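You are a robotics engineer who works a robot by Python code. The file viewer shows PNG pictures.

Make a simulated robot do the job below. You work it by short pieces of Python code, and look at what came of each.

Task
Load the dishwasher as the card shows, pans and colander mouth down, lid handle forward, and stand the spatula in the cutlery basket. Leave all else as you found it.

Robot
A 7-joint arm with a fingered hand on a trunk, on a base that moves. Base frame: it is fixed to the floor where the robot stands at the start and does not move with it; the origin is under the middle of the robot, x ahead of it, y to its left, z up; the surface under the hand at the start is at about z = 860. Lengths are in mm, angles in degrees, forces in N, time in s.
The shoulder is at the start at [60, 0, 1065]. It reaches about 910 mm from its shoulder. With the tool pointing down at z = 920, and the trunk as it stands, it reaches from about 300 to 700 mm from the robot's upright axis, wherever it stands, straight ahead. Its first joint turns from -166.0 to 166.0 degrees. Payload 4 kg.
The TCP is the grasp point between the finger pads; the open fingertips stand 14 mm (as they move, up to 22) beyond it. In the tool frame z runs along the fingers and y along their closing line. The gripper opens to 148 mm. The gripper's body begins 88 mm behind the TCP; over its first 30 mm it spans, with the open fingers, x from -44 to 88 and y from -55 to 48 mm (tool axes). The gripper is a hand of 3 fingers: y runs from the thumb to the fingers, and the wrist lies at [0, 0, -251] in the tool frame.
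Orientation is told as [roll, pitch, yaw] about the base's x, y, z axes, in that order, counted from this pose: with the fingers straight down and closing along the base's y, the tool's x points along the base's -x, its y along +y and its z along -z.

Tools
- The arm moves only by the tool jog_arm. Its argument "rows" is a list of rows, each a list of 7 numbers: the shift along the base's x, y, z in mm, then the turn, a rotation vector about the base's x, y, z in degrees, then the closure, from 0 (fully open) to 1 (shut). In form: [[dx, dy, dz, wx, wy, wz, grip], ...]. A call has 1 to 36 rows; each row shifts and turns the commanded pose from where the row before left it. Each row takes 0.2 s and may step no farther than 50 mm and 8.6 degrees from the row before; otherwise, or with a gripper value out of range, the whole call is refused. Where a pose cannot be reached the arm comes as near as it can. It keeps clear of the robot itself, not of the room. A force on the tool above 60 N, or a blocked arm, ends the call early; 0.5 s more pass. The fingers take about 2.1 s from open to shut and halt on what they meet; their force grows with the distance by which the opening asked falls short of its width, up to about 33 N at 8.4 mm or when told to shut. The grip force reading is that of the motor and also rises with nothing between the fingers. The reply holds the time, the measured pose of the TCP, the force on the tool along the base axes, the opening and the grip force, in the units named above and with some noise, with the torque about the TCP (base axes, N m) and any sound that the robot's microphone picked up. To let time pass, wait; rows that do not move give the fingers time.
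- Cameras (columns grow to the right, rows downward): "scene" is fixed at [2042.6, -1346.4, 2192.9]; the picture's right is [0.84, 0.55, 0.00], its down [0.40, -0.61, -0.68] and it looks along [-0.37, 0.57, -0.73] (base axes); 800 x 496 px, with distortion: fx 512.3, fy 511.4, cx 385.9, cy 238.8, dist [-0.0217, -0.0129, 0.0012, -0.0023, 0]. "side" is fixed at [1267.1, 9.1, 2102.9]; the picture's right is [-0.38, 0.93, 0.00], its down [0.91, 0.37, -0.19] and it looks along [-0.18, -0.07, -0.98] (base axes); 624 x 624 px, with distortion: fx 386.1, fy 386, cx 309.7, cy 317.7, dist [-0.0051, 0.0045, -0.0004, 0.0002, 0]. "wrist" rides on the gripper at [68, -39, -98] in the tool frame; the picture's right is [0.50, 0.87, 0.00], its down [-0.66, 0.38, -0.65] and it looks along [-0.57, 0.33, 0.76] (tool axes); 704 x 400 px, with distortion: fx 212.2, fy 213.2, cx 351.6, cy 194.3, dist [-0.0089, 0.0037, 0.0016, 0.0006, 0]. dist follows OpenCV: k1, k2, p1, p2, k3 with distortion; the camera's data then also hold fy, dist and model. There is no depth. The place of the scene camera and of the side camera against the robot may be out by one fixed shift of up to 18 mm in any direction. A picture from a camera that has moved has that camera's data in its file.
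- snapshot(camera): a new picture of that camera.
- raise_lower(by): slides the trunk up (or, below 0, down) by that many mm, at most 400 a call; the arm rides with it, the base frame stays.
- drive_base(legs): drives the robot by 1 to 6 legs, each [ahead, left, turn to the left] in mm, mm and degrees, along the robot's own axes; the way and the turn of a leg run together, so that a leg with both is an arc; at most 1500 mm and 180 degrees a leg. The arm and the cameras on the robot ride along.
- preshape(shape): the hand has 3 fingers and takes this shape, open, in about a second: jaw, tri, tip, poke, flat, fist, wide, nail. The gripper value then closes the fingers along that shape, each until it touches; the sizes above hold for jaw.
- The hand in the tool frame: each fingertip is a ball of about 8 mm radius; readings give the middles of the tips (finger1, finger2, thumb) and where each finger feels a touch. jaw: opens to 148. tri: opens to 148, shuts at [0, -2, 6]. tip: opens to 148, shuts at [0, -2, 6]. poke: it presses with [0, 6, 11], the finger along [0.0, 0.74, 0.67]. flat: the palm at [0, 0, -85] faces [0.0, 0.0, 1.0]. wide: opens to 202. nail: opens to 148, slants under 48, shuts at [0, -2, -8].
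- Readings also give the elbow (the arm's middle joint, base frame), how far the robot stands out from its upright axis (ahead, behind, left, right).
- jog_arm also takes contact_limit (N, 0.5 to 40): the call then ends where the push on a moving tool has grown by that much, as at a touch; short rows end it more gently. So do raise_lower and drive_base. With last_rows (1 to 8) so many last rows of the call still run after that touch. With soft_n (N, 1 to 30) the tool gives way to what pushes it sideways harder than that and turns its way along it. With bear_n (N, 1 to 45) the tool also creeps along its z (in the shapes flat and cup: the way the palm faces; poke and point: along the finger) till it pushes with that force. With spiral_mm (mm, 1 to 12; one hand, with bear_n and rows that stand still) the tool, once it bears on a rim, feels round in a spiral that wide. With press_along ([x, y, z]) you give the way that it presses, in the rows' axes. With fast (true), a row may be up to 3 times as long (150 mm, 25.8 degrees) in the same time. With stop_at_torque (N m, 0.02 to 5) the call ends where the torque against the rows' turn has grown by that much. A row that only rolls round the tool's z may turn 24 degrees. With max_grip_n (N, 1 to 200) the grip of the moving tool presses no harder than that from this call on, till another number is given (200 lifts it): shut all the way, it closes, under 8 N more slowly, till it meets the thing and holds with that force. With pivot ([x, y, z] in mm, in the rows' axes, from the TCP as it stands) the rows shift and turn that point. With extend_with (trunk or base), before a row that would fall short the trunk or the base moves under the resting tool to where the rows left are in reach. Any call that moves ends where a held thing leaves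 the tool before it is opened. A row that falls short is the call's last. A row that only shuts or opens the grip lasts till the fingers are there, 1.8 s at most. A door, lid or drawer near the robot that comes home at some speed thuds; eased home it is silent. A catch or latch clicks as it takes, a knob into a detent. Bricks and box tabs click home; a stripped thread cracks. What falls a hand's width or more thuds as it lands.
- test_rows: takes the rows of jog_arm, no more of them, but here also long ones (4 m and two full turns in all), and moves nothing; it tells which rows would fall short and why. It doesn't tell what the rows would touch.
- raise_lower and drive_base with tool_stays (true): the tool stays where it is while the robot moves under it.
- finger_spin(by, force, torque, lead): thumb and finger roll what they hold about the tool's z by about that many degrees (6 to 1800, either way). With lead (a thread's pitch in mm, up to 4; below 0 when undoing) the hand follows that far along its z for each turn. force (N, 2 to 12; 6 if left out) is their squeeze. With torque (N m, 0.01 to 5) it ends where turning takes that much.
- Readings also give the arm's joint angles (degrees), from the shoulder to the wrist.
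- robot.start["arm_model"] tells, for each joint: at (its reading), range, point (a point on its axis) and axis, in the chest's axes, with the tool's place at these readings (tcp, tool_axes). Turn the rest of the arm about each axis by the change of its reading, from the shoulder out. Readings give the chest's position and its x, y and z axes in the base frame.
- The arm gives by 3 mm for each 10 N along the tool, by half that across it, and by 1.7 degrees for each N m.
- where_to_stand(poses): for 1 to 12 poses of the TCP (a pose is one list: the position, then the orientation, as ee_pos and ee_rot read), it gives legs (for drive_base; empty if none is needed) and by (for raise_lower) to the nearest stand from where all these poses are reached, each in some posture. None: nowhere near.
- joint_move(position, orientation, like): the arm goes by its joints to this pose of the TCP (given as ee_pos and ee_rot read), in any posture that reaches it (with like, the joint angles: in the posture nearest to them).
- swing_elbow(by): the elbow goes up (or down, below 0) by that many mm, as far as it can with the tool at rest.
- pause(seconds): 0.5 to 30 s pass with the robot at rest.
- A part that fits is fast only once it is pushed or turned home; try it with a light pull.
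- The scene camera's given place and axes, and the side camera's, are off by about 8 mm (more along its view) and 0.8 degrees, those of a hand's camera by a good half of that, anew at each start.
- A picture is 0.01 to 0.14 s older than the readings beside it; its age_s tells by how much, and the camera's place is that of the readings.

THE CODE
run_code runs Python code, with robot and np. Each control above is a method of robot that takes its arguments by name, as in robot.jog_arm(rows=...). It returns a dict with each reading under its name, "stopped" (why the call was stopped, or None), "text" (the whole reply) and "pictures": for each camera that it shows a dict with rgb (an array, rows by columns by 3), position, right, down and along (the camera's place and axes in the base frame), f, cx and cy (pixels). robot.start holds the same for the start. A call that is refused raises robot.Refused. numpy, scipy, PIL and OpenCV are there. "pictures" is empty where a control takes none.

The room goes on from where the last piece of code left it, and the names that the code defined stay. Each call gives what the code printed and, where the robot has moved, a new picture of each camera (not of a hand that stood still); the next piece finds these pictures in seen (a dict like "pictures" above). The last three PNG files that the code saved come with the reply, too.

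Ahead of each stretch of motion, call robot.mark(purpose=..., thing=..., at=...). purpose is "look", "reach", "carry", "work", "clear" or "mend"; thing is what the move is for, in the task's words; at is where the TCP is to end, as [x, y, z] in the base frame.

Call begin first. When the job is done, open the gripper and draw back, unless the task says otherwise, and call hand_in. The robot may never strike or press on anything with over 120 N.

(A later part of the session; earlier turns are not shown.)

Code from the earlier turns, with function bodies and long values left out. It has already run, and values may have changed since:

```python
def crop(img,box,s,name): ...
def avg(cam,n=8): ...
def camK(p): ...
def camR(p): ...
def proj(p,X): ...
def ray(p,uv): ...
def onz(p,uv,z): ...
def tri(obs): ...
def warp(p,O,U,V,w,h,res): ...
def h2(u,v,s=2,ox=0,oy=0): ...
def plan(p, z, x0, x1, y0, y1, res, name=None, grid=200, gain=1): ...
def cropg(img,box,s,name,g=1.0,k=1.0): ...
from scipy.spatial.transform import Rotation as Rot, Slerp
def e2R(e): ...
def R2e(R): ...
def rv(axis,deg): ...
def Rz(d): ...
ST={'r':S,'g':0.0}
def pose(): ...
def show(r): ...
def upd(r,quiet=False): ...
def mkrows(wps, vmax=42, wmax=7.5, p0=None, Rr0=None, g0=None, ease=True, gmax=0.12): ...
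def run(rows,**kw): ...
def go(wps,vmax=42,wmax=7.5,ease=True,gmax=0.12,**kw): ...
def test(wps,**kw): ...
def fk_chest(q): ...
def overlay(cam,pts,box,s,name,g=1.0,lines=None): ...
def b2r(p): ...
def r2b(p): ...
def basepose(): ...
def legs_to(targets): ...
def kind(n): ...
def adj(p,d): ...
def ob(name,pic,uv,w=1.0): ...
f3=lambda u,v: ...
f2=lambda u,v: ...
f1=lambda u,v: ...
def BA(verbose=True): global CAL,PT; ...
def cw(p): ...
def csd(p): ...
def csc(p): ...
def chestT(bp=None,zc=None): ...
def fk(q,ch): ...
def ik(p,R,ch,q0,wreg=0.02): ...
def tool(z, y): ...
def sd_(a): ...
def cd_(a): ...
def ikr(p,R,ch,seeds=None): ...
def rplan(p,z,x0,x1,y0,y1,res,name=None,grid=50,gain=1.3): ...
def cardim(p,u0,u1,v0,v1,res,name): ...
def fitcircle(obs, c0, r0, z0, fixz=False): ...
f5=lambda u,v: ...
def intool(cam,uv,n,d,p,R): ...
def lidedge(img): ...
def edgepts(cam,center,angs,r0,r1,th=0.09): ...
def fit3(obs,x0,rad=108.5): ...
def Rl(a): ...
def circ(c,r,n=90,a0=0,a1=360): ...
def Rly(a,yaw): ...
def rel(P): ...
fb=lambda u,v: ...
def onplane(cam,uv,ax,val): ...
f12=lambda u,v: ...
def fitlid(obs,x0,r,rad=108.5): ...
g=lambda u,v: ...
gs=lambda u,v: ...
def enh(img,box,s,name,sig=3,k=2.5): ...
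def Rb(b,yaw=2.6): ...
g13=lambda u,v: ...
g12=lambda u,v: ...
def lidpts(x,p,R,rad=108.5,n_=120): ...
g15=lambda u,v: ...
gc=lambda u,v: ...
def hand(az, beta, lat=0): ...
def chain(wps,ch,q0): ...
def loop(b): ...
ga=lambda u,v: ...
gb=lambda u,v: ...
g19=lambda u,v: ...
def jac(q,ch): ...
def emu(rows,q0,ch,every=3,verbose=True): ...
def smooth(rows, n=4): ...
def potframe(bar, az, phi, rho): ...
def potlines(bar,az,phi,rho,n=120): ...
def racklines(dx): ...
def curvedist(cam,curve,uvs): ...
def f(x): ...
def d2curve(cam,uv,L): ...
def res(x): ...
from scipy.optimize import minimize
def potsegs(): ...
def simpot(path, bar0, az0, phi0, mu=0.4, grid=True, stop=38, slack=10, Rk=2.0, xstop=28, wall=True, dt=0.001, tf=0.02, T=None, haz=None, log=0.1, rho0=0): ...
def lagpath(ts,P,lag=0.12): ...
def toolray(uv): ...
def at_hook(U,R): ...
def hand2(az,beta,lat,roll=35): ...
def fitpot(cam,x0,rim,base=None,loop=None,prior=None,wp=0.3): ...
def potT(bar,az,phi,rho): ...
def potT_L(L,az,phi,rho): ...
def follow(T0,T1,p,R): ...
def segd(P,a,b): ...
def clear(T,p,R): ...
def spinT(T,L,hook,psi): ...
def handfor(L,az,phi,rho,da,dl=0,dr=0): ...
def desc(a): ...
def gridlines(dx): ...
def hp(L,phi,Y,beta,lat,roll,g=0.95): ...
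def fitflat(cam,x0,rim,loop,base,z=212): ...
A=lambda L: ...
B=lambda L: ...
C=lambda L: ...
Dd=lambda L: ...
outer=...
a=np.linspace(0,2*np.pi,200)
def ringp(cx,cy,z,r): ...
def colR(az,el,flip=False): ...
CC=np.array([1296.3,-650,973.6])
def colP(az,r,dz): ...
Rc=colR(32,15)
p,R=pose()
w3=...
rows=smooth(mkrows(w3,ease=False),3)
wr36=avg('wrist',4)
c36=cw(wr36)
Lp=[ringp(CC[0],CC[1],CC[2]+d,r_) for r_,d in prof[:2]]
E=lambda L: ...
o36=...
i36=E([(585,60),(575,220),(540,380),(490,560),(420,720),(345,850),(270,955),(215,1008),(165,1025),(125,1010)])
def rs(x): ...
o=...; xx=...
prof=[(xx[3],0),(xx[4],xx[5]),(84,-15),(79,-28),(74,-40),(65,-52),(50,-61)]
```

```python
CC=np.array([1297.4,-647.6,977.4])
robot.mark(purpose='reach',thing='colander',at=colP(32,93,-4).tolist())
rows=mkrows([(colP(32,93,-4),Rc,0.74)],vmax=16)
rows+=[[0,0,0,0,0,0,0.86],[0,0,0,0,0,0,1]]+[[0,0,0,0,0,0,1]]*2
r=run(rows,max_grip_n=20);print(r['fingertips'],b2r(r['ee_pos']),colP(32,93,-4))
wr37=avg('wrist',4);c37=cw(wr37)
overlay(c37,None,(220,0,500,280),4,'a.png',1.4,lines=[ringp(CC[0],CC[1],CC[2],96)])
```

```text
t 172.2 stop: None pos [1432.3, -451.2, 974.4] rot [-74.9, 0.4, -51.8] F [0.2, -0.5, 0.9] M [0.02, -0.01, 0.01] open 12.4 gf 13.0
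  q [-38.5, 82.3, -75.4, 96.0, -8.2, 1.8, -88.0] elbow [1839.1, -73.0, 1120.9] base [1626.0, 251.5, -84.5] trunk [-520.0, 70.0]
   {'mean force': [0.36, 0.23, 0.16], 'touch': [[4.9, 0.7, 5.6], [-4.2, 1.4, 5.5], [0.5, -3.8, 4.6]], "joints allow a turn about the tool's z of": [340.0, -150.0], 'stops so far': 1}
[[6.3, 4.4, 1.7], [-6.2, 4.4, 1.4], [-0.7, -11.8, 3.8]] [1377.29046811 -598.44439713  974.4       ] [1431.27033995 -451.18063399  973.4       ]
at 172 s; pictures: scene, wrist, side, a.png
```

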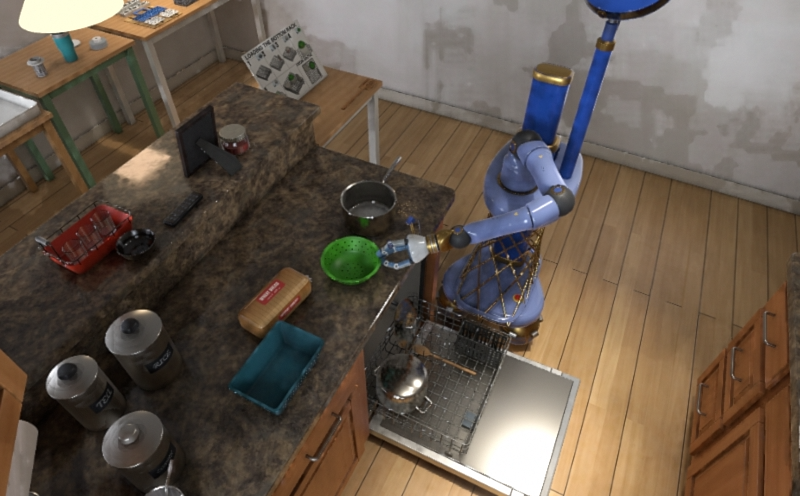

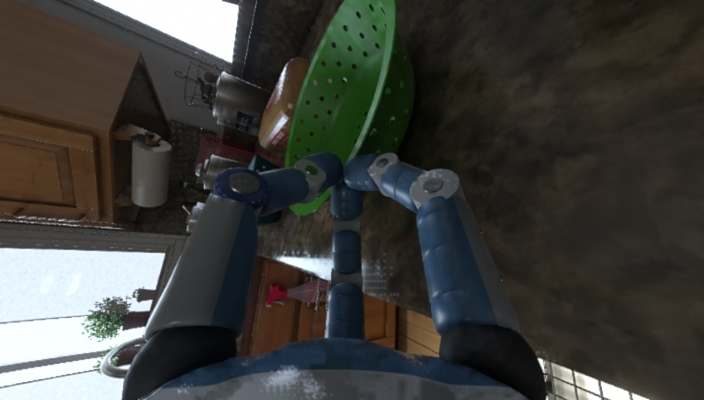

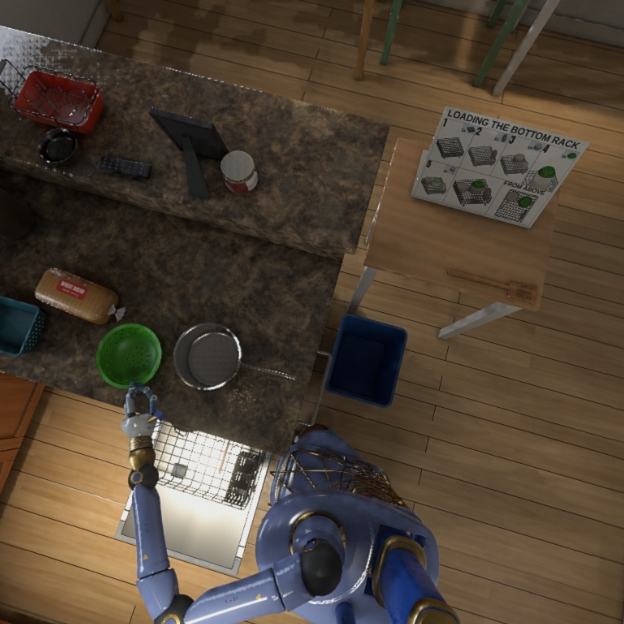

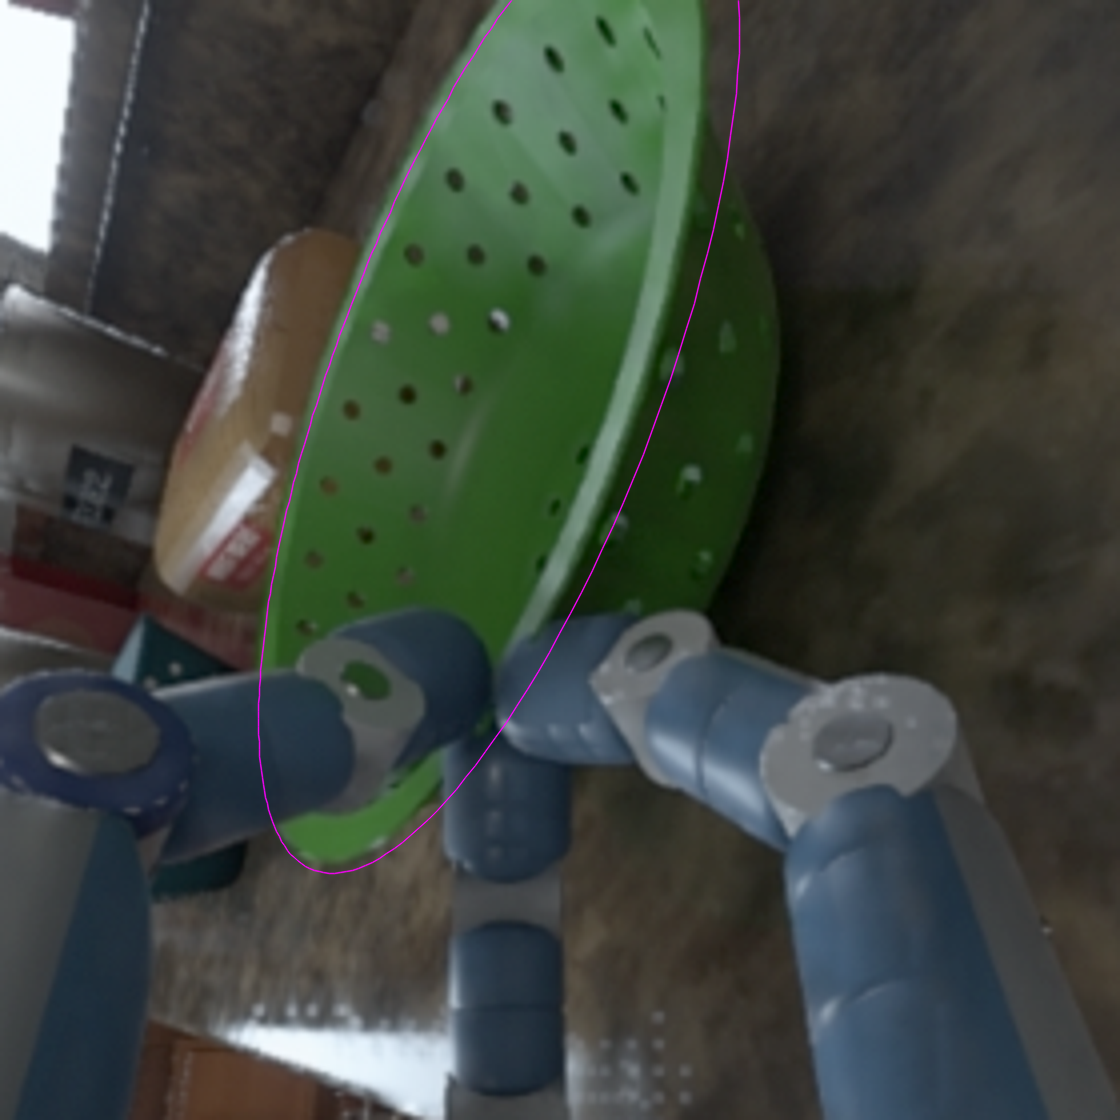

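```python
F_=lambda L:np.array([h2(u,v,4,220,0) for u,v in L])
o37=F_([(510,3),(440,100),(370,240),(310,410),(272,570),(280,825),(320,864),(380,848),(432,803),(545,615),(610,485),(660,350),(695,200),(706,70),(701,3)])
def ring3(c,n,r):
    n=np.array(n,float);n/=np.linalg.norm(n);u=np.cross(n,[0.3,0.9,0.1]);u/=np.linalg.norm(u);v=np.cross(n,u);return c+r*(np.outer(np.cos(a),u)+np.outer(np.sin(a),v))
def fitring(cam,uv,c0,n0,r=96,wn=0.0):
    n0=np.array(n0,float);u=np.cross(n0,[0.3,0.9,0.1]);u/=np.linalg.norm(u);v=np.cross(n0,u)
    N=lambda x:(n0+(x[3]*u+x[4]*v)/100)/np.linalg.norm(n0+(x[3]*u+x[4]*v)/100)
    f=lambda x:np.sum(d2curve(cam,uv,ring3(c0+x[:3],N(x),r))**2)+wn*(x[3]**2+x[4]**2)
    x=np.zeros(5)
    for it in range(4):
        o=minimize(lambda d:f(x+d),np.zeros(5),method='Nelder-Mead',options=dict(initial_simplex=np.r_[np.zeros((1,5)),4*np.eye(5)],maxfev=900));x=x+o.x
    c=c0+x[:3];n=N(x);p,R=pose();P=(ring3(c,n,r)-p)@R;i=np.argmin(np.abs(P[:,0])+1000*(P[:,2]>80))
    print('centre',b2r(c).round(1),'n',b2r(n).round(3),'rms',np.sqrt(o.fun/len(uv)).round(2),'edge in tool',P[i].round(1),'c tool',((c-p)@R).round(1),'n tool',(n@R).round(3));return c,n
c_,n_=fitring(c37,o37,r2b(CC),[0,0,1])
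overlay(c37,None,(220,0,500,280),4,'a.png',1.4,lines=[ring3(c_,n_,96)])
print(robot.snapshot(camera='wrist')['text'])
```

```text
centre [1294.7 -654.5  976.4] n [0.012 0.    1.   ] rms 0.62 edge in tool [ 0.3 -2.   3.4] c tool [ -3.4 -27.9  95.7] n tool [ 0.001 -0.963 -0.27 ]
taken
at 172 s; pictures: a.png
```

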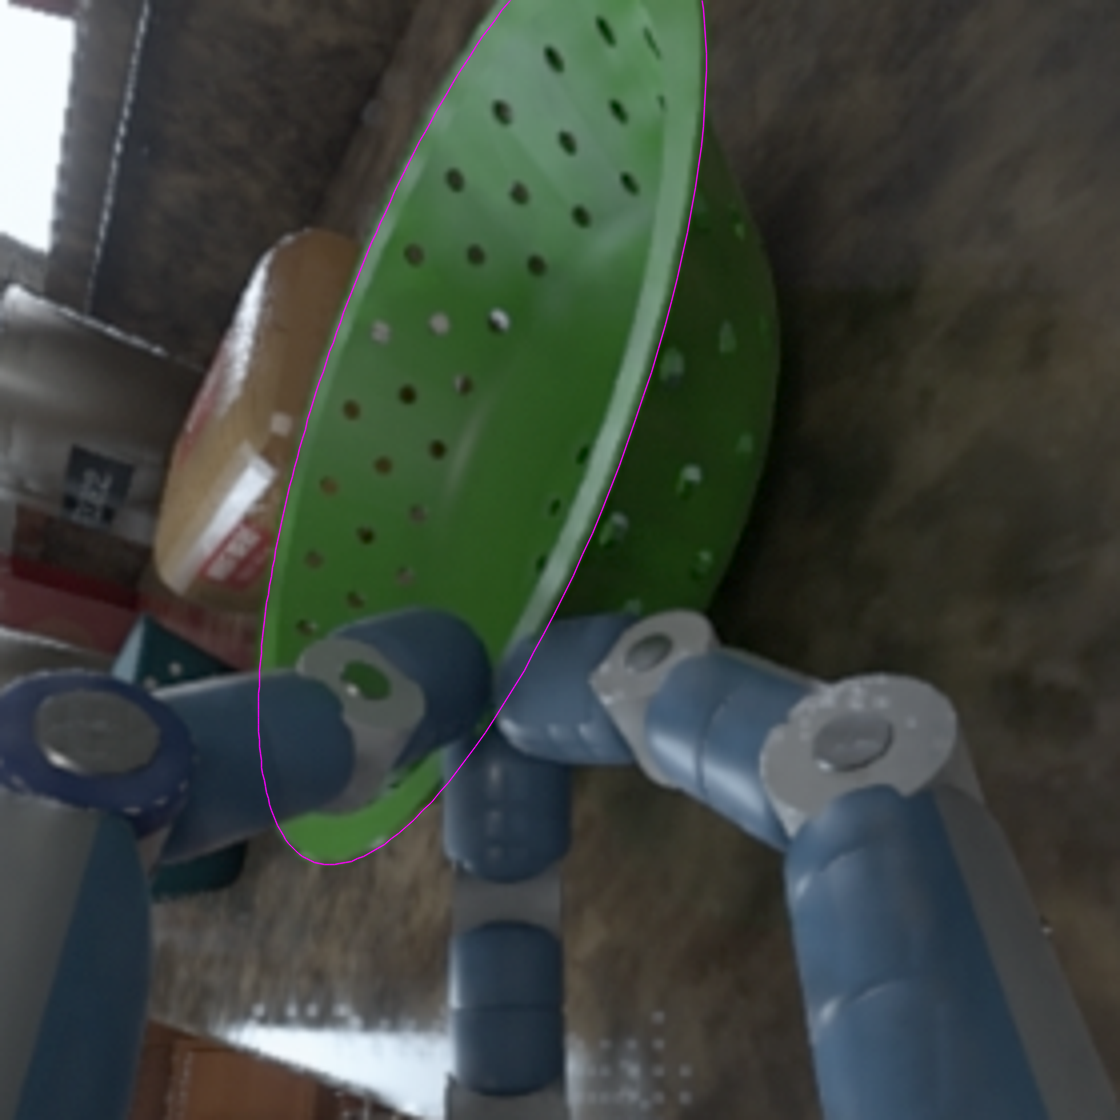

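```python
CC=b2r(c_)+[0.5,0.5,0.5];p,R=pose();AZ=np.degrees(np.arctan2(*(b2r(p)-CC)[[1,0]]));print(AZ)
Rc=colR(AZ,45)
robot.mark(purpose='mend',thing='colander',at=colP(AZ,89.5,-6).tolist())
rows=[[0,0,0,0,0,0,0.76]]+mkrows([(colP(AZ,97,-3),colR(AZ,34),0.74),(colP(AZ,89.5,-6),Rc,0.76)],vmax=8,wmax=6,g0=0.76)
q=emu(rows,ST['r']['joint angles'],chestT(),2)
rows+=[[0,0,0,0,0,0,0.86],[0,0,0,0,0,0,1]]+[[0,0,0,0,0,0,1]]*3
r=run(rows,max_grip_n=26);print(r['fingertips'],b2r(r['ee_pos']),b2r(colP(AZ,89.5,-6)))
wr38=avg('wrist',4);c38=cw(wr38)
overlay(c38,None,(200,0,480,280),4,'a.png',1.4,lines=[ringp(CC[0],CC[1],CC[2],96)])
```

```text
34.08528089295201
0 [1376. -599.  974.] q [-38.  82. -75.  96.  -8.   2. -88.] elb [1821. -265. 1121.] d 496.0 err 0.0
2 [1376. -599.  974.] q [-33.  68. -66.  95. -15.   4. -96.] elb [1786. -265. 1197.] d 500.0 err 0.0
4 [1374. -600.  974.] q [ -21.   53.  -49.   90.  -20.   13. -107.] elb [1714. -254. 1270.] d 518.0 err 0.0
6 [1368. -604.  971.] q [  -8.   47.  -33.   83.  -18.   23. -118.] elb [1657. -249. 1290.] d 544.0 err 0.0
t 177.5 stop: None pos [1423.1, -458.7, 971.3] rot [-45.1, 0.2, -50.0] F [-0.2, 0.6, -0.1] M [0.08, -0.05, -0.01] open 13.8 gf 25.9
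  q [-9.2, 48.3, -35.6, 82.4, -14.8, 22.6, -120.9] elbow [1681.1, -75.8, 1286.5] base [1626.0, 251.5, -84.5] trunk [-520.0, 70.0]
   {'mean force': [-0.12, -0.07, -0.05], 'touch': [None, None, [0.1, -4.8, 2.1]], "joints allow a turn about the tool's z of": [350.0, -80.0], 'stops so far': 1}
[[6.3, 4.4, 1.7], [-4.7, 4.7, 0.7], [-0.4, -8.4, 3.0]] [1367.3569032  -604.94164948  971.3       ] [1369.36641072 -603.80641902  970.88008549]
at 178 s; pictures: scene, wrist, side, a.png
```

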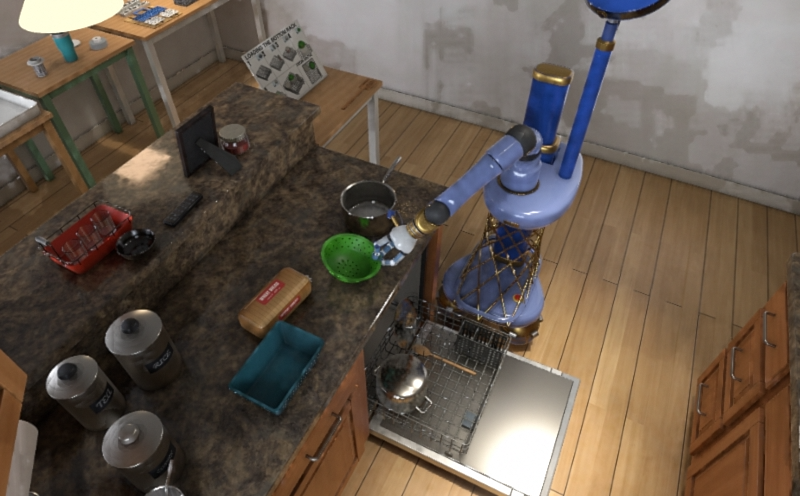

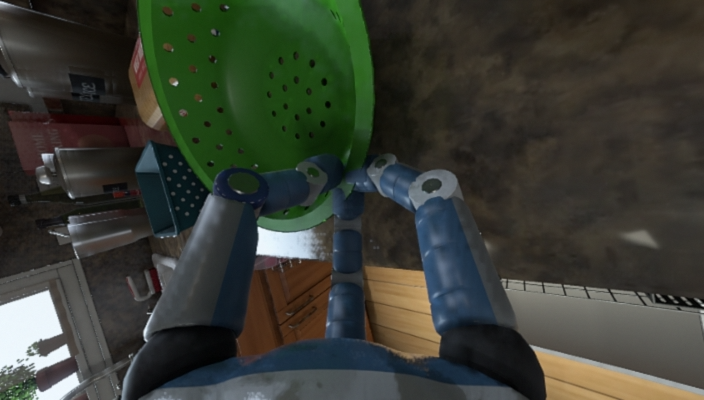

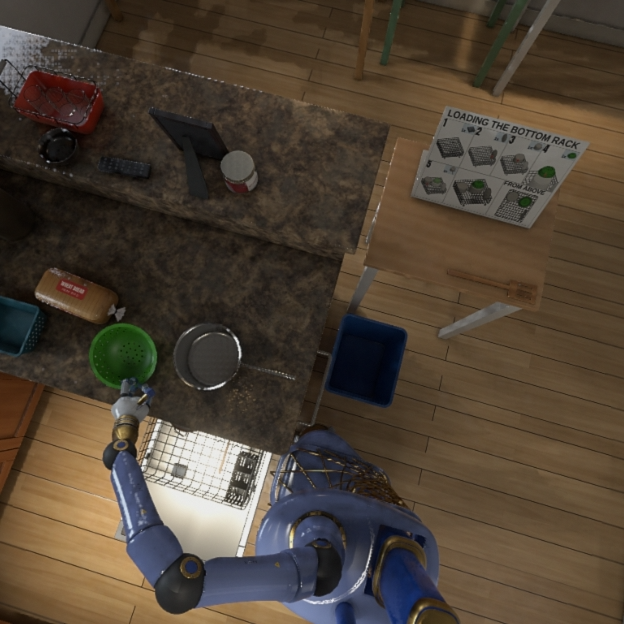

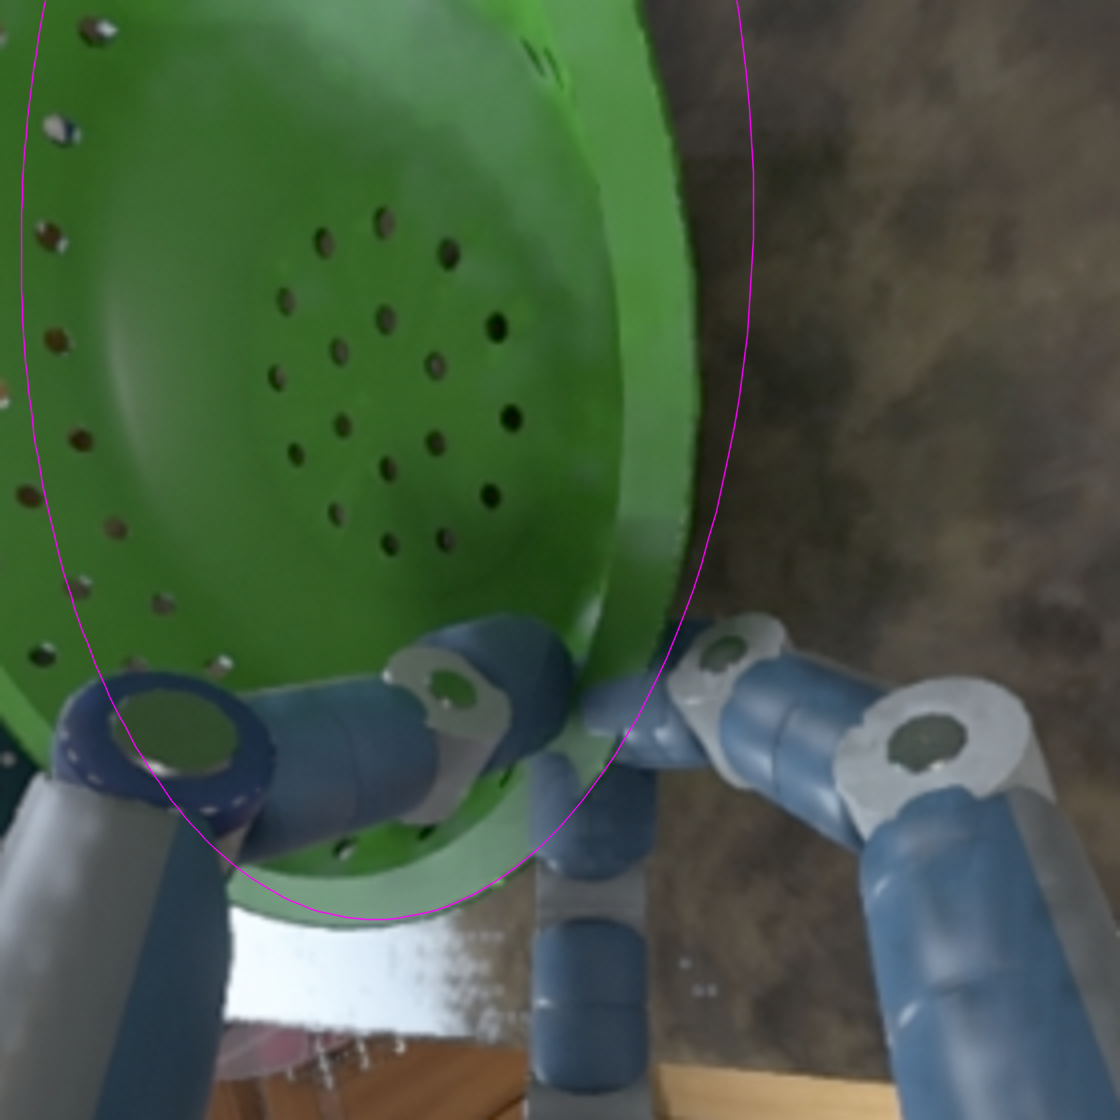

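```python
overlay(c38,None,(100,0,420,260),4,'a.png',1.4)
G_=lambda L:np.array([h2(u,v,4,200,0) for u,v in L])
o38=np.r_[G_([(640,3),(675,160),(697,330),(695,480),(675,610),(520,868),(440,912),(350,927),(260,915),(230,903),(5,735)]),np.array([(137.5,5),(141,45),(152,90),(172,135),(190,167)])]
c_,n_=fitring(c38,o38,r2b(CC+[0,0,25]),r2b([0.25,0.15,0.95]))
overlay(c38,None,(100,0,420,260),4,'a.png',1.4,lines=[ring3(c_,n_,96)])
```

```text
centre [1300.6 -661.4  993.7] n [0.23  0.131 0.964] rms 0.53 edge in tool [ 0.8  5.6 -1.9] c tool [ -9.4 -77.2  45.7] n tool [-0.017 -0.497 -0.867]
at 178 s; pictures: a.png
```

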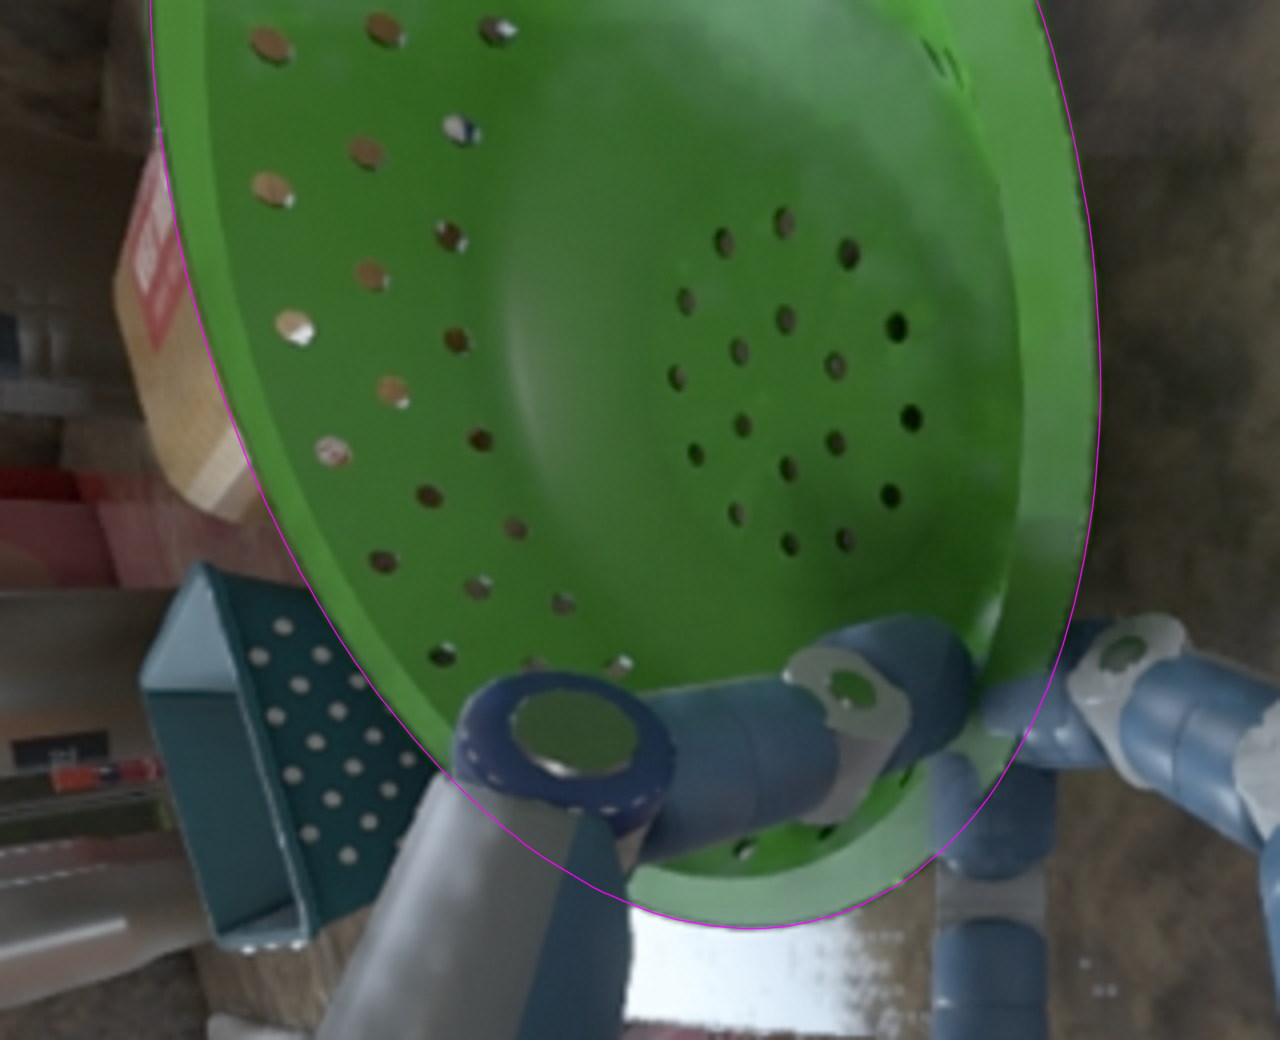

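```python
p,R=pose();axv=np.cross(n_,[0,0,1.]);D=Rot.from_rotvec(axv/np.linalg.norm(axv)*np.arccos(n_[2])).as_matrix()
cl=p+D@(c_-p);p1=p+[0,0,976.5-cl[2]];R1=D@R;CC=b2r(cl+[0,0,976.5-cl[2]]);print(CC,b2r(p1))
AZ=np.degrees(np.arctan2(*(b2r(p1)-CC)[[1,0]]));print(AZ,np.linalg.norm((b2r(p1)-CC)[:2]))
Rc=colR(AZ,63);p2=colP(AZ,83.5,-12)
robot.mark(purpose='mend',thing='colander',at=p2.tolist())
rows=mkrows([(p1,R1,1)],vmax=8,wmax=6,ease=False)+[[0,0,0,0,0,0,0.85]]+mkrows([(p2,Rc,0.85)],vmax=6,wmax=4,ease=False,p0=p1,Rr0=R1,g0=0.85)
q=emu(rows,ST['r']['joint angles'],chestT(),2)
rows+=[[0,0,0,0,0,0,0.85],[0,0,0,0,0,0,1]]+[[0,0,0,0,0,0,1]]*3
r=run(rows,max_grip_n=20);print(r['fingertips'],b2r(r['ee_pos']),b2r(p2))
wr39=avg('wrist',4);c39=cw(wr39)
overlay(c39,None,(80,0,440,270),4,'a.png',1.4,lines=[ringp(CC[0],CC[1],CC[2],96)])
```

```text
[1298.16114737 -662.78000277  976.5       ] [1367.3569032  -604.94164948  977.60796349]
39.89109098667756 90.18496402166076
0 [1368. -605.  972.] q [  -3.   47.  -29.   78.  -12.   29. -127.] elb [1637. -248. 1292.] d 558.0 err 0.0
2 [1368. -605.  977.] q [   7.   47.  -18.   68.   -6.   42. -137.] elb [1596. -248. 1287.] d 589.0 err 0.0
4 [1367. -607.  972.] q [   8.   48.  -17.   67.   -6.   43. -140.] elb [1590. -249. 1285.] d 591.0 err 0.0
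6 [1363. -609.  964.] q [  11.   49.  -14.   64.   -5.   44. -146.] elb [1577. -251. 1278.] d 597.0 err 0.0
t 181.9 stop: None pos [1418.4, -460.6, 964.2] rot [-27.0, 0.0, -44.4] F [0.0, -0.6, -0.1] M [0.04, -0.01, 0.01] open 5.5 gf 20.5
  q [11.6, 49.2, -13.4, 64.6, -5.3, 43.8, -145.3] elbow [1595.3, -83.7, 1278.3] base [1626.0, 251.5, -84.5] trunk [-520.0, 70.0]
   {'mean force': [0.06, -0.09, 0.03], 'touch': [[3.8, 2.4, 6.0], [-4.4, 2.4, 4.8], [1.3, -3.4, 4.5]], "joints allow a turn about the tool's z of": [350.0, -40.0], 'stops so far': 1}
[[4.9, 4.8, 4.0], [-6.5, 4.8, 4.0], [0.3, -8.3, 4.7]] [1362.48404621 -606.33995731  964.2       ] [1362.22776506 -609.2289197   964.5       ]
at 182 s; pictures: scene, wrist, side, a.png
```

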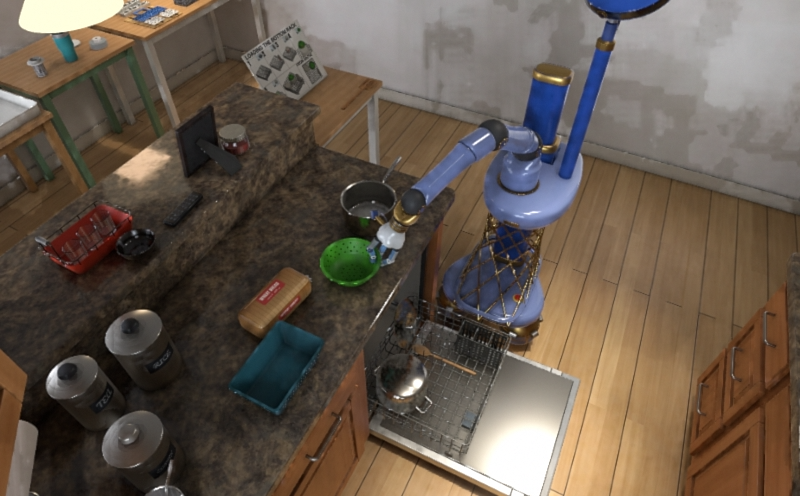

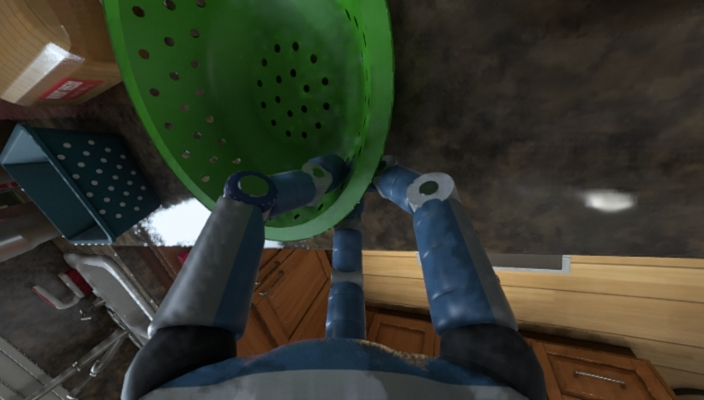

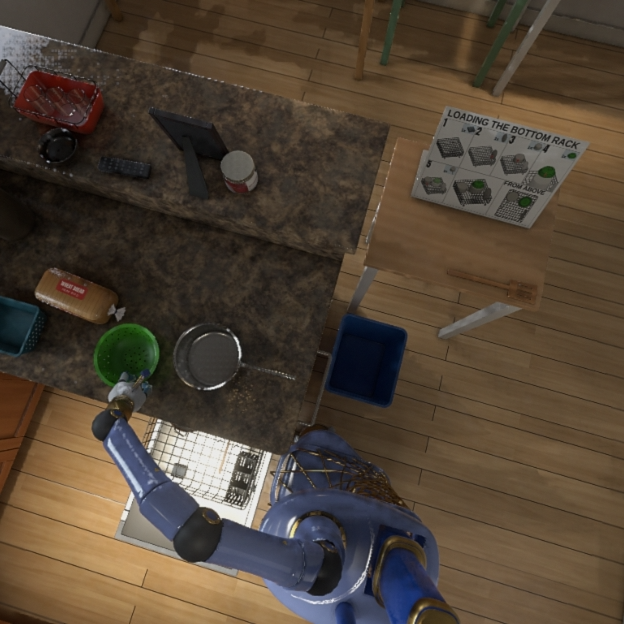

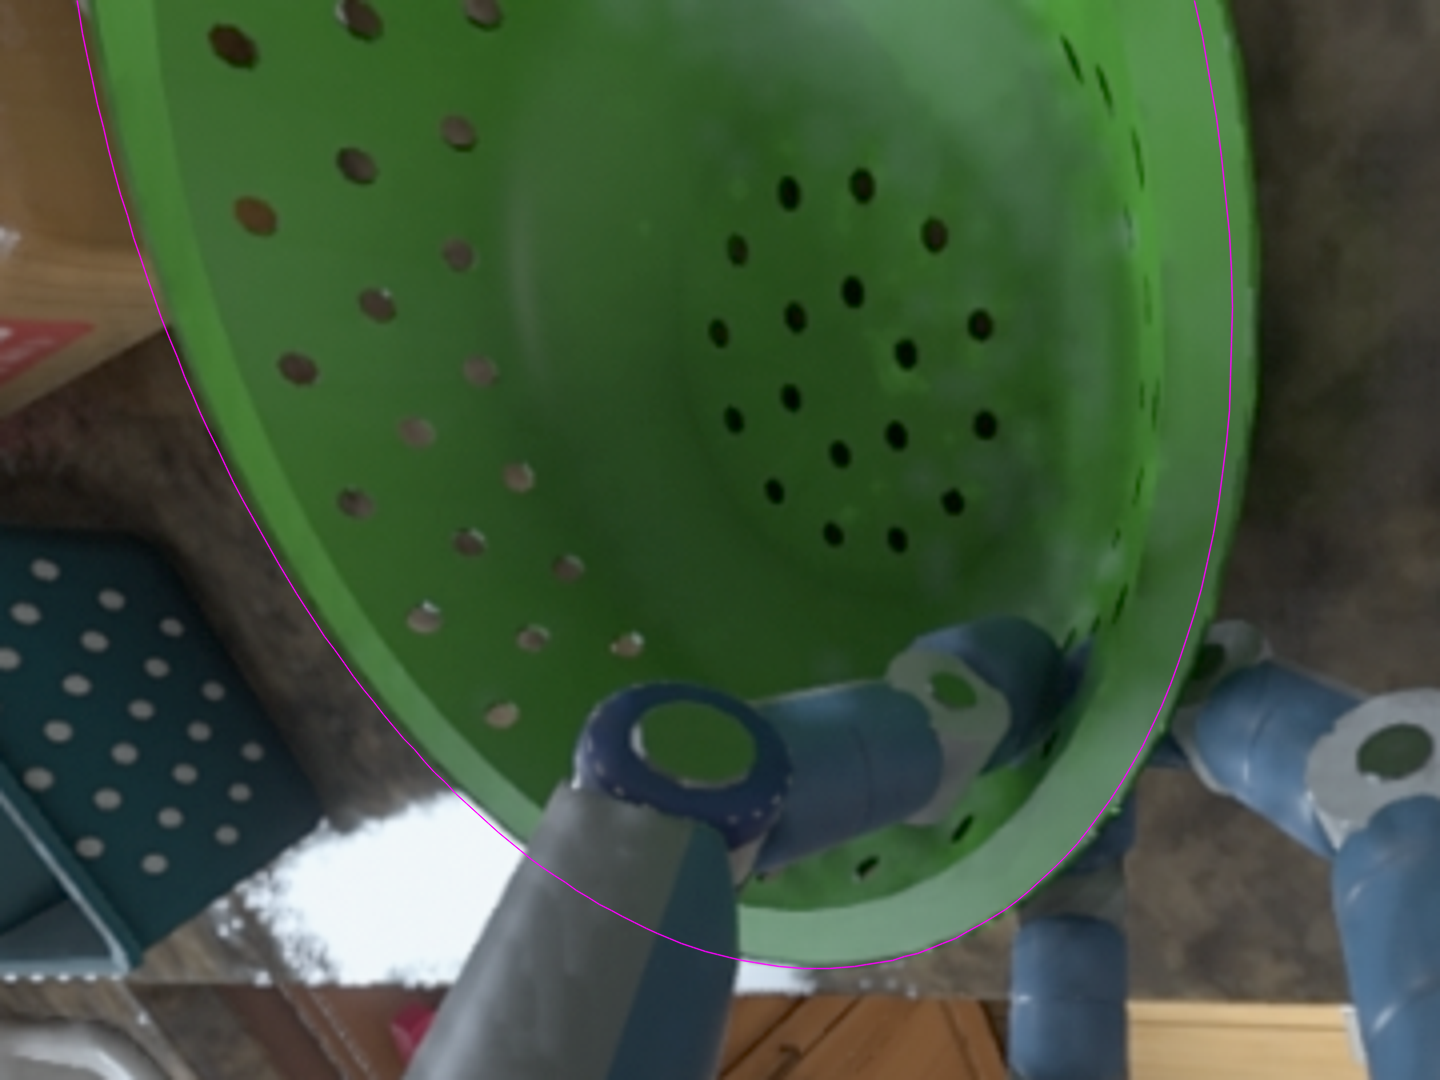

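```python
H_=lambda L:np.array([h2(u,v,4,80,0) for u,v in L])
o39=H_([(88,5),(125,180),(175,335),(260,515),(350,665),(450,785),(745,957),(830,964),(940,940),(1050,872),(1140,760),(1215,600),(1250,440),(1260,290),(1247,130),(1215,5)])
c_,n_=fitring(c39,o39,r2b(CC),[0,0,1])
p,R=pose();cT=(c_-p)@R;nT=n_@R
def colpts(p,R):
    c=p+R@cT;n=R@nT
    return np.concatenate([ring3(c+d*n,n,r_)[::6] for r_,d in [(96,0),(79,-28),(65,-52),(45,-64)]])
def flipR(az,el,th): return colR(az,el)@Rz(th)
def chk(rows,p,R,every=2):
    p=p.copy()
    for k,row in enumerate(rows):
        p=p+row[:3];R=Rot.from_rotvec(np.radians(row[3:6])).as_matrix()@R;P=b2r(colpts(p,R))
        over=P[:,0]<1456;dz=(P[over,2]-912).min() if over.any() else 999
        ds=np.hypot(np.maximum(np.hypot(P[:,0]-1234,P[:,1]+423)-96,0),np.maximum(P[:,2]-1015,0)).min()
        if k%every==0 or k==len(rows)-1: print(k,b2r(p).round(),'counter',round(dz),'pan',round(ds),'wrist',b2r(p-251*R[:,2]).round())
# final: colander level, mouth down
Rf=flipR(15,-63,180);n1=Rf@nT;ax=np.cross(n1,[0,0,-1.]);Rf=Rot.from_rotvec(ax/np.linalg.norm(ax)*np.arccos(-n1[2])).as_matrix()@Rf
pf=r2b([1414,-545,912])-Rf@cT;print(b2r(pf),np.degrees(np.arccos(-n1[2])))
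wps=[(r2b([1385,-598,1020]),flipR(38,58,8),1),(r2b([1450,-575,1100]),flipR(32,30,48),1),(r2b([1492,-550,1135]),flipR(24,-15,115),1),(pf+[0,0,200],Rf,1)]
rows=smooth(mkrows(wps,vmax=40,wmax=8,ease=False),3);print(len(rows),robot.test_rows(rows=rows[:36])['text']);q=emu(rows,ST['r']['joint angles'],chestT(),3);chk(rows,p,R,3)
```

```text
centre [1297.9 -661.2  974.6] n [-0.005  0.02   1.   ] rms 0.78 edge in tool [   0.2 -166.1   72.1] c tool [ -1.1 -80.2  29.2] n tool [ 0.019 -0.446 -0.895]
[1496.29972451 -524.32021668  921.63091252] 1.2069969335328674
30 every row is in reach
fingertips at the last pose, as now bent (base frame): [[1548.0, -370.0, 1127.0], [1544.0, -360.0, 1127.0], [1536.0, -370.0, 1123.0]]
0 [1366. -607.  975.] q [  10.   47.  -15.   66.   -6.   43. -143.] elb [1583. -246. 1286.] d 593.0 err 0.0
3 [1401. -594. 1043.] q [  -5.   37.  -28.   80.  -10.   35. -118.] elb [1643. -210. 1334.] d 553.0 err 0.0
6 [1432. -584. 1082.] q [-29.  37. -51.  91. -17.  26. -84.] elb [1722. -189. 1339.] d 515.0 err 0.0
9 [1454. -575. 1103.] q [-47.  49. -72.  98. -14.  19. -56.] elb [1808. -184. 1297.] d 488.0 err 0.0
12 [1470. -567. 1118.] q [-57.  67. -86. 106.  -3.   8. -35.] elb [1880. -181. 1217.] d 455.0 err 0.0
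15 [1483. -561. 1129.] q [-59.  88. -95. 107.  12.   9. -15.] elb [1912. -184. 1101.] d 450.0 err 0.0
18 [1491. -553. 1134.] q [ -57.  108. -105.  103.   24.   22.    7.] elb [1890. -189.  987.] d 470.0 err 0.0
21 [1483. -537. 1167.] q [ -52.  118. -112.  104.   23.   23.   37.] elb [1860. -194.  939.] d 466.0 err 35.4
24 [1473. -518. 1191.] q [ -49.  118. -109.  100.  -12.   30.   95.] elb [1845. -207.  937.] d 479.0 err 67.5
27 [1493. -527. 1140.] q [-43. 118. -95.  87. -44.  60. 138.] elb [1816. -225.  930.] d 530.0 err 16.1
29 [1495. -526. 1125.] q [-39. 118. -93.  81. -47.  69. 144.] elb [1799. -236.  928.] d 549.0 err 4.0
0 [1367. -605.  976.] counter 10 pan 52 wrist [1458. -530. 1198.]
3 [1401. -592. 1045.] counter 83 pan 45 wrist [1522. -495. 1242.]
6 [1433. -582. 1083.] counter 124 pan 61 wrist [1589. -466. 1241.]
9 [1454. -573. 1104.] counter 139 pan 69 wrist [1641. -448. 1216.]
12 [1471. -565. 1119.] counter 134 pan 63 wrist [1671. -424. 1174.]
15 [1484. -559. 1130.] counter 122 pan 60 wrist [1695. -423. 1125.]
18 [1491. -551. 1135.] counter 114 pan 54 wrist [1710. -443. 1076.]
21 [1493. -543. 1134.] counter 123 pan 56 wrist [1689. -438. 1018.]
24 [1495. -535. 1132.] counter 149 pan 77 wrist [1653. -446.  959.]
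27 [1496. -527. 1125.] counter 186 pan 98 wrist [1616. -477.  910.]
29 [1496. -524. 1122.] counter 199 pan 100 wrist [1604. -492.  897.]
at 182 s; pictures: scene, wrist, side
```

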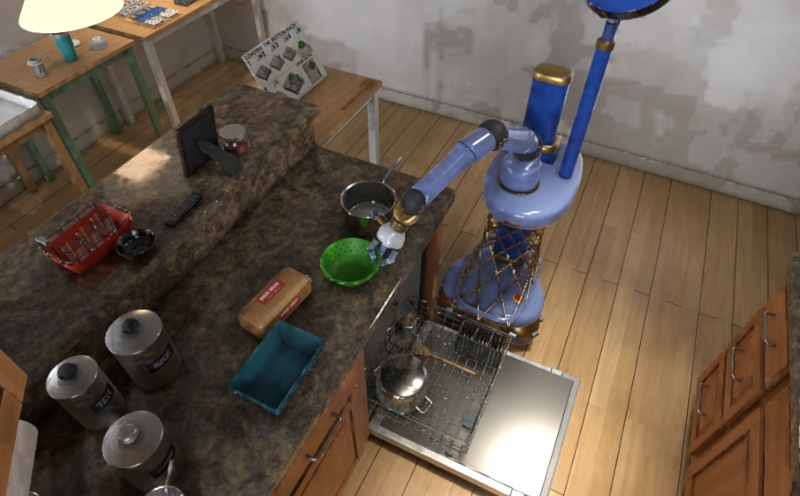

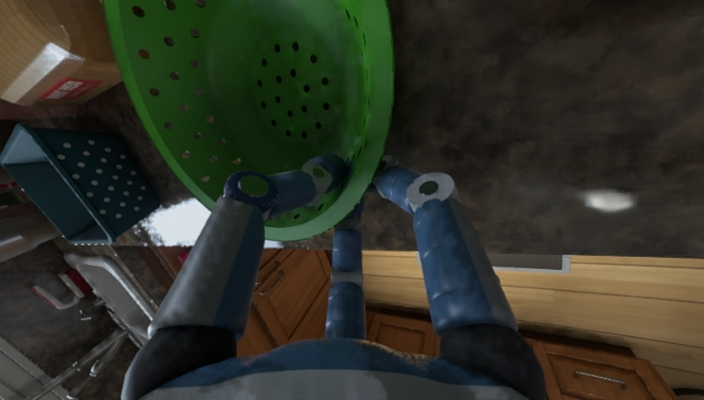

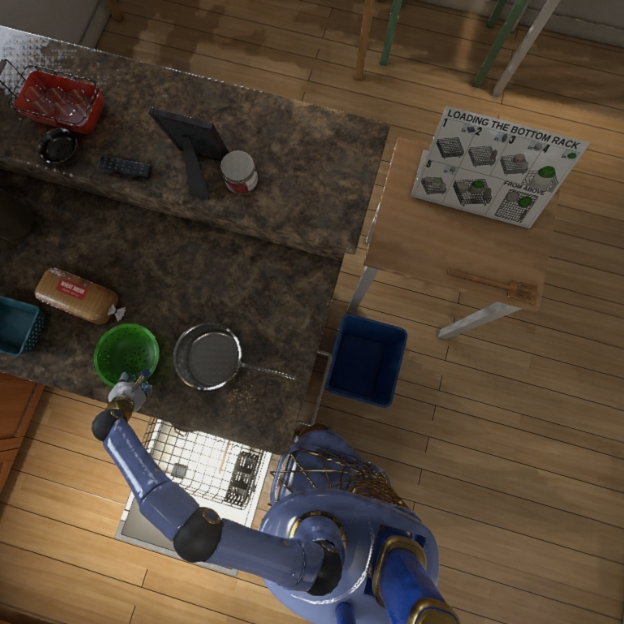

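```python
robot.mark(purpose='carry',thing='colander',at=pf.tolist())
r=run(rows);print(r['fingertips'],b2r(r['ee_pos']))
wr40=avg('wrist',4);c40=cw(wr40);p,R=pose()
overlay(c40,None,(0,0,704,400),2,'a.png',1.4,lines=[ring3(p+R@cT,R@nT,96)])
```

```text
t 188.5 stop: None pos [1543.1, -367.3, 1121.1] rot [153.4, -0.9, 110.7] F [0.6, -0.3, -0.6] M [0.03, -0.04, -0.01] open 5.0 gf 20.4
  q [-39.0, 115.9, -89.5, 81.1, -50.8, 71.3, 146.4] elbow [1817.7, -48.6, 937.6] base [1626.0, 251.5, -84.5] trunk [-520.0, 70.0]
   {'touch': [[23.5, 8.0, -19.4], [-5.0, -0.9, 3.3], [-1.0, -4.0, 5.0]], "joints allow a turn about the tool's z of": [20.0, -320.0], 'stops so far': 1}
[[0.5, 4.0, 1.1], [-9.1, 0.6, 4.3], [-0.5, -9.3, 5.4]] [1496.25343218 -526.58576384 1121.1       ]
at 188 s; pictures: scene, wrist, side, a.png
```

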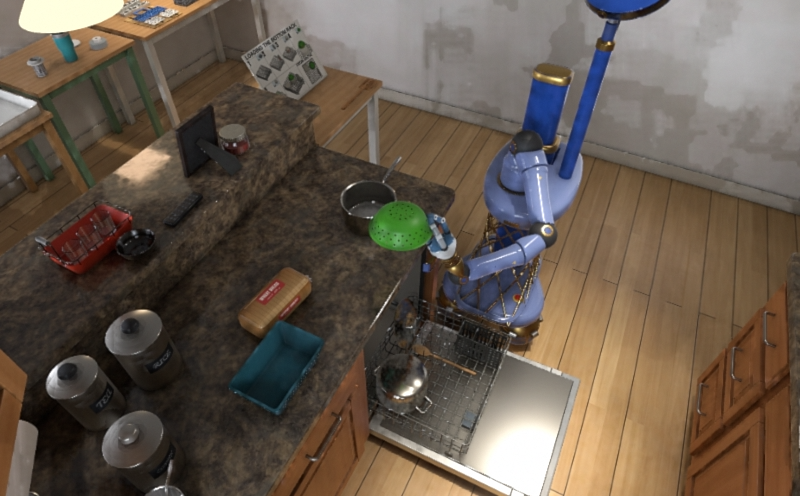

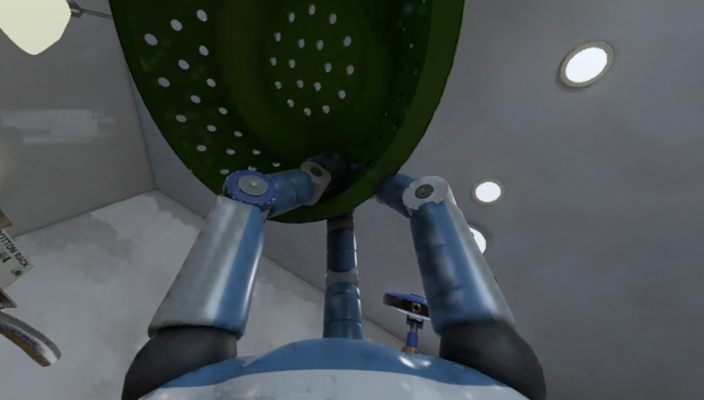

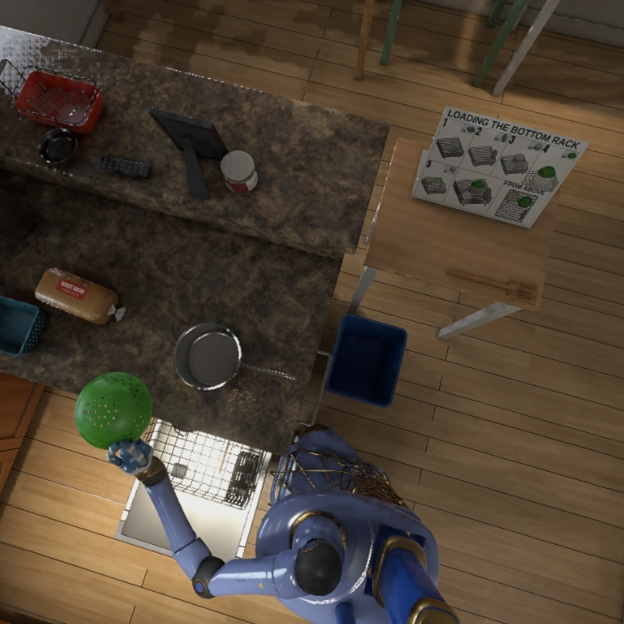

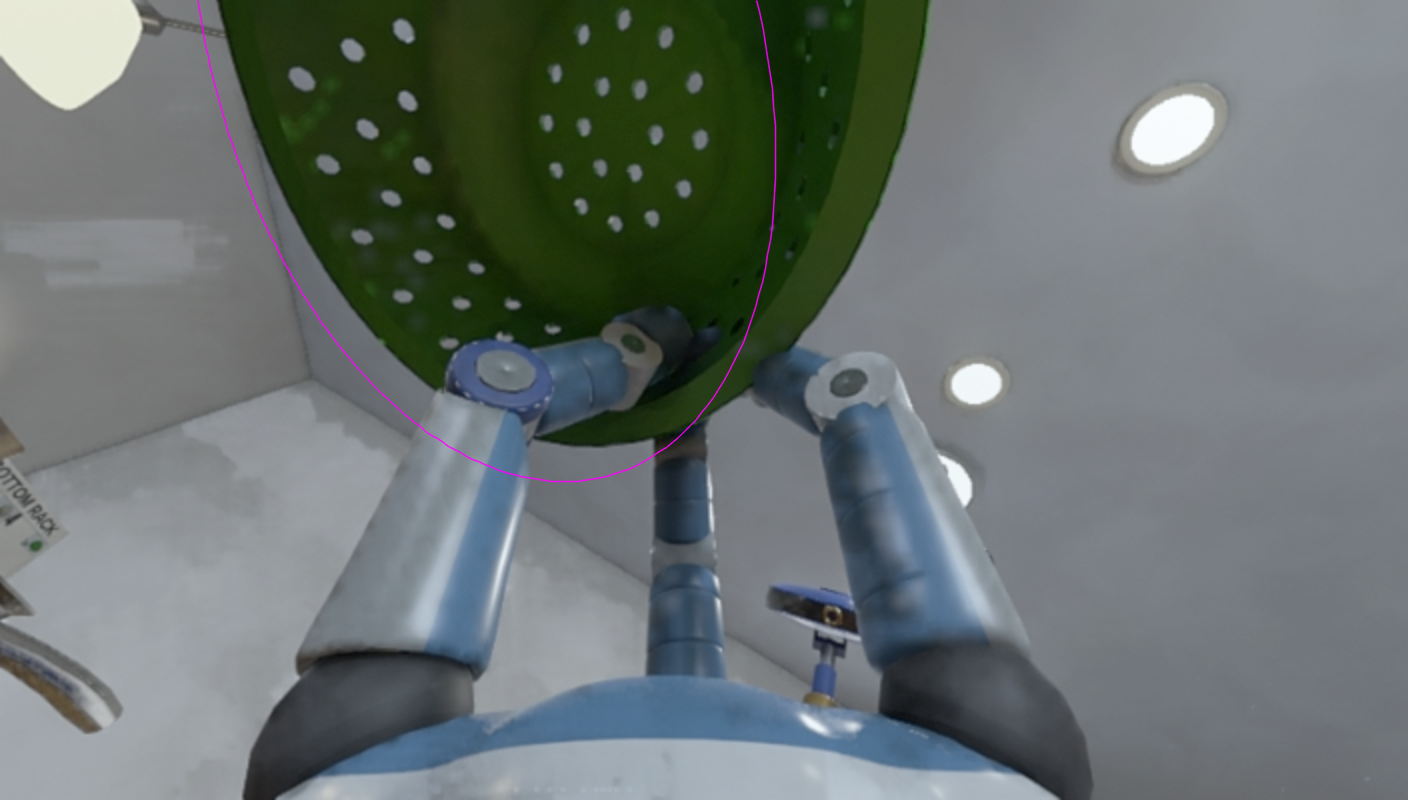

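```python
o40=np.array([h2(*q) for q in [(218,5),(243,95),(285,200),(340,290),(400,355),(440,388),(545,441),(600,446),(650,440),(725,410),(815,325),(865,235),(905,130),(928,10)]])
c_,n_=fitring(c40,o40,p+R@cT,R@nT)
overlay(c40,None,(0,0,704,400),2,'a.png',1.4,lines=[ring3(c_,n_,96)])
sd40=avg('side',4);sc40=avg('scene',4);overlay(csd(sd40),None,(50,340,230,500),5,'b.png',1.3,lines=[ring3(c_,n_,96)]);overlay(csc(sc40),None,(330,170,480,290),6,'c.png',1.3,lines=[ring3(c_,n_,96)])
```

```text
centre [1429.2 -574.2 1111.5] n [ 0.021 -0.027 -0.999] rms 0.59 edge in tool [  -1.3 -155.4   64.6] c tool [ 29.2 -72.9  26.2] n tool [ 0.047 -0.435 -0.899]
at 188 s; pictures: a.png, b.png, c.png
```

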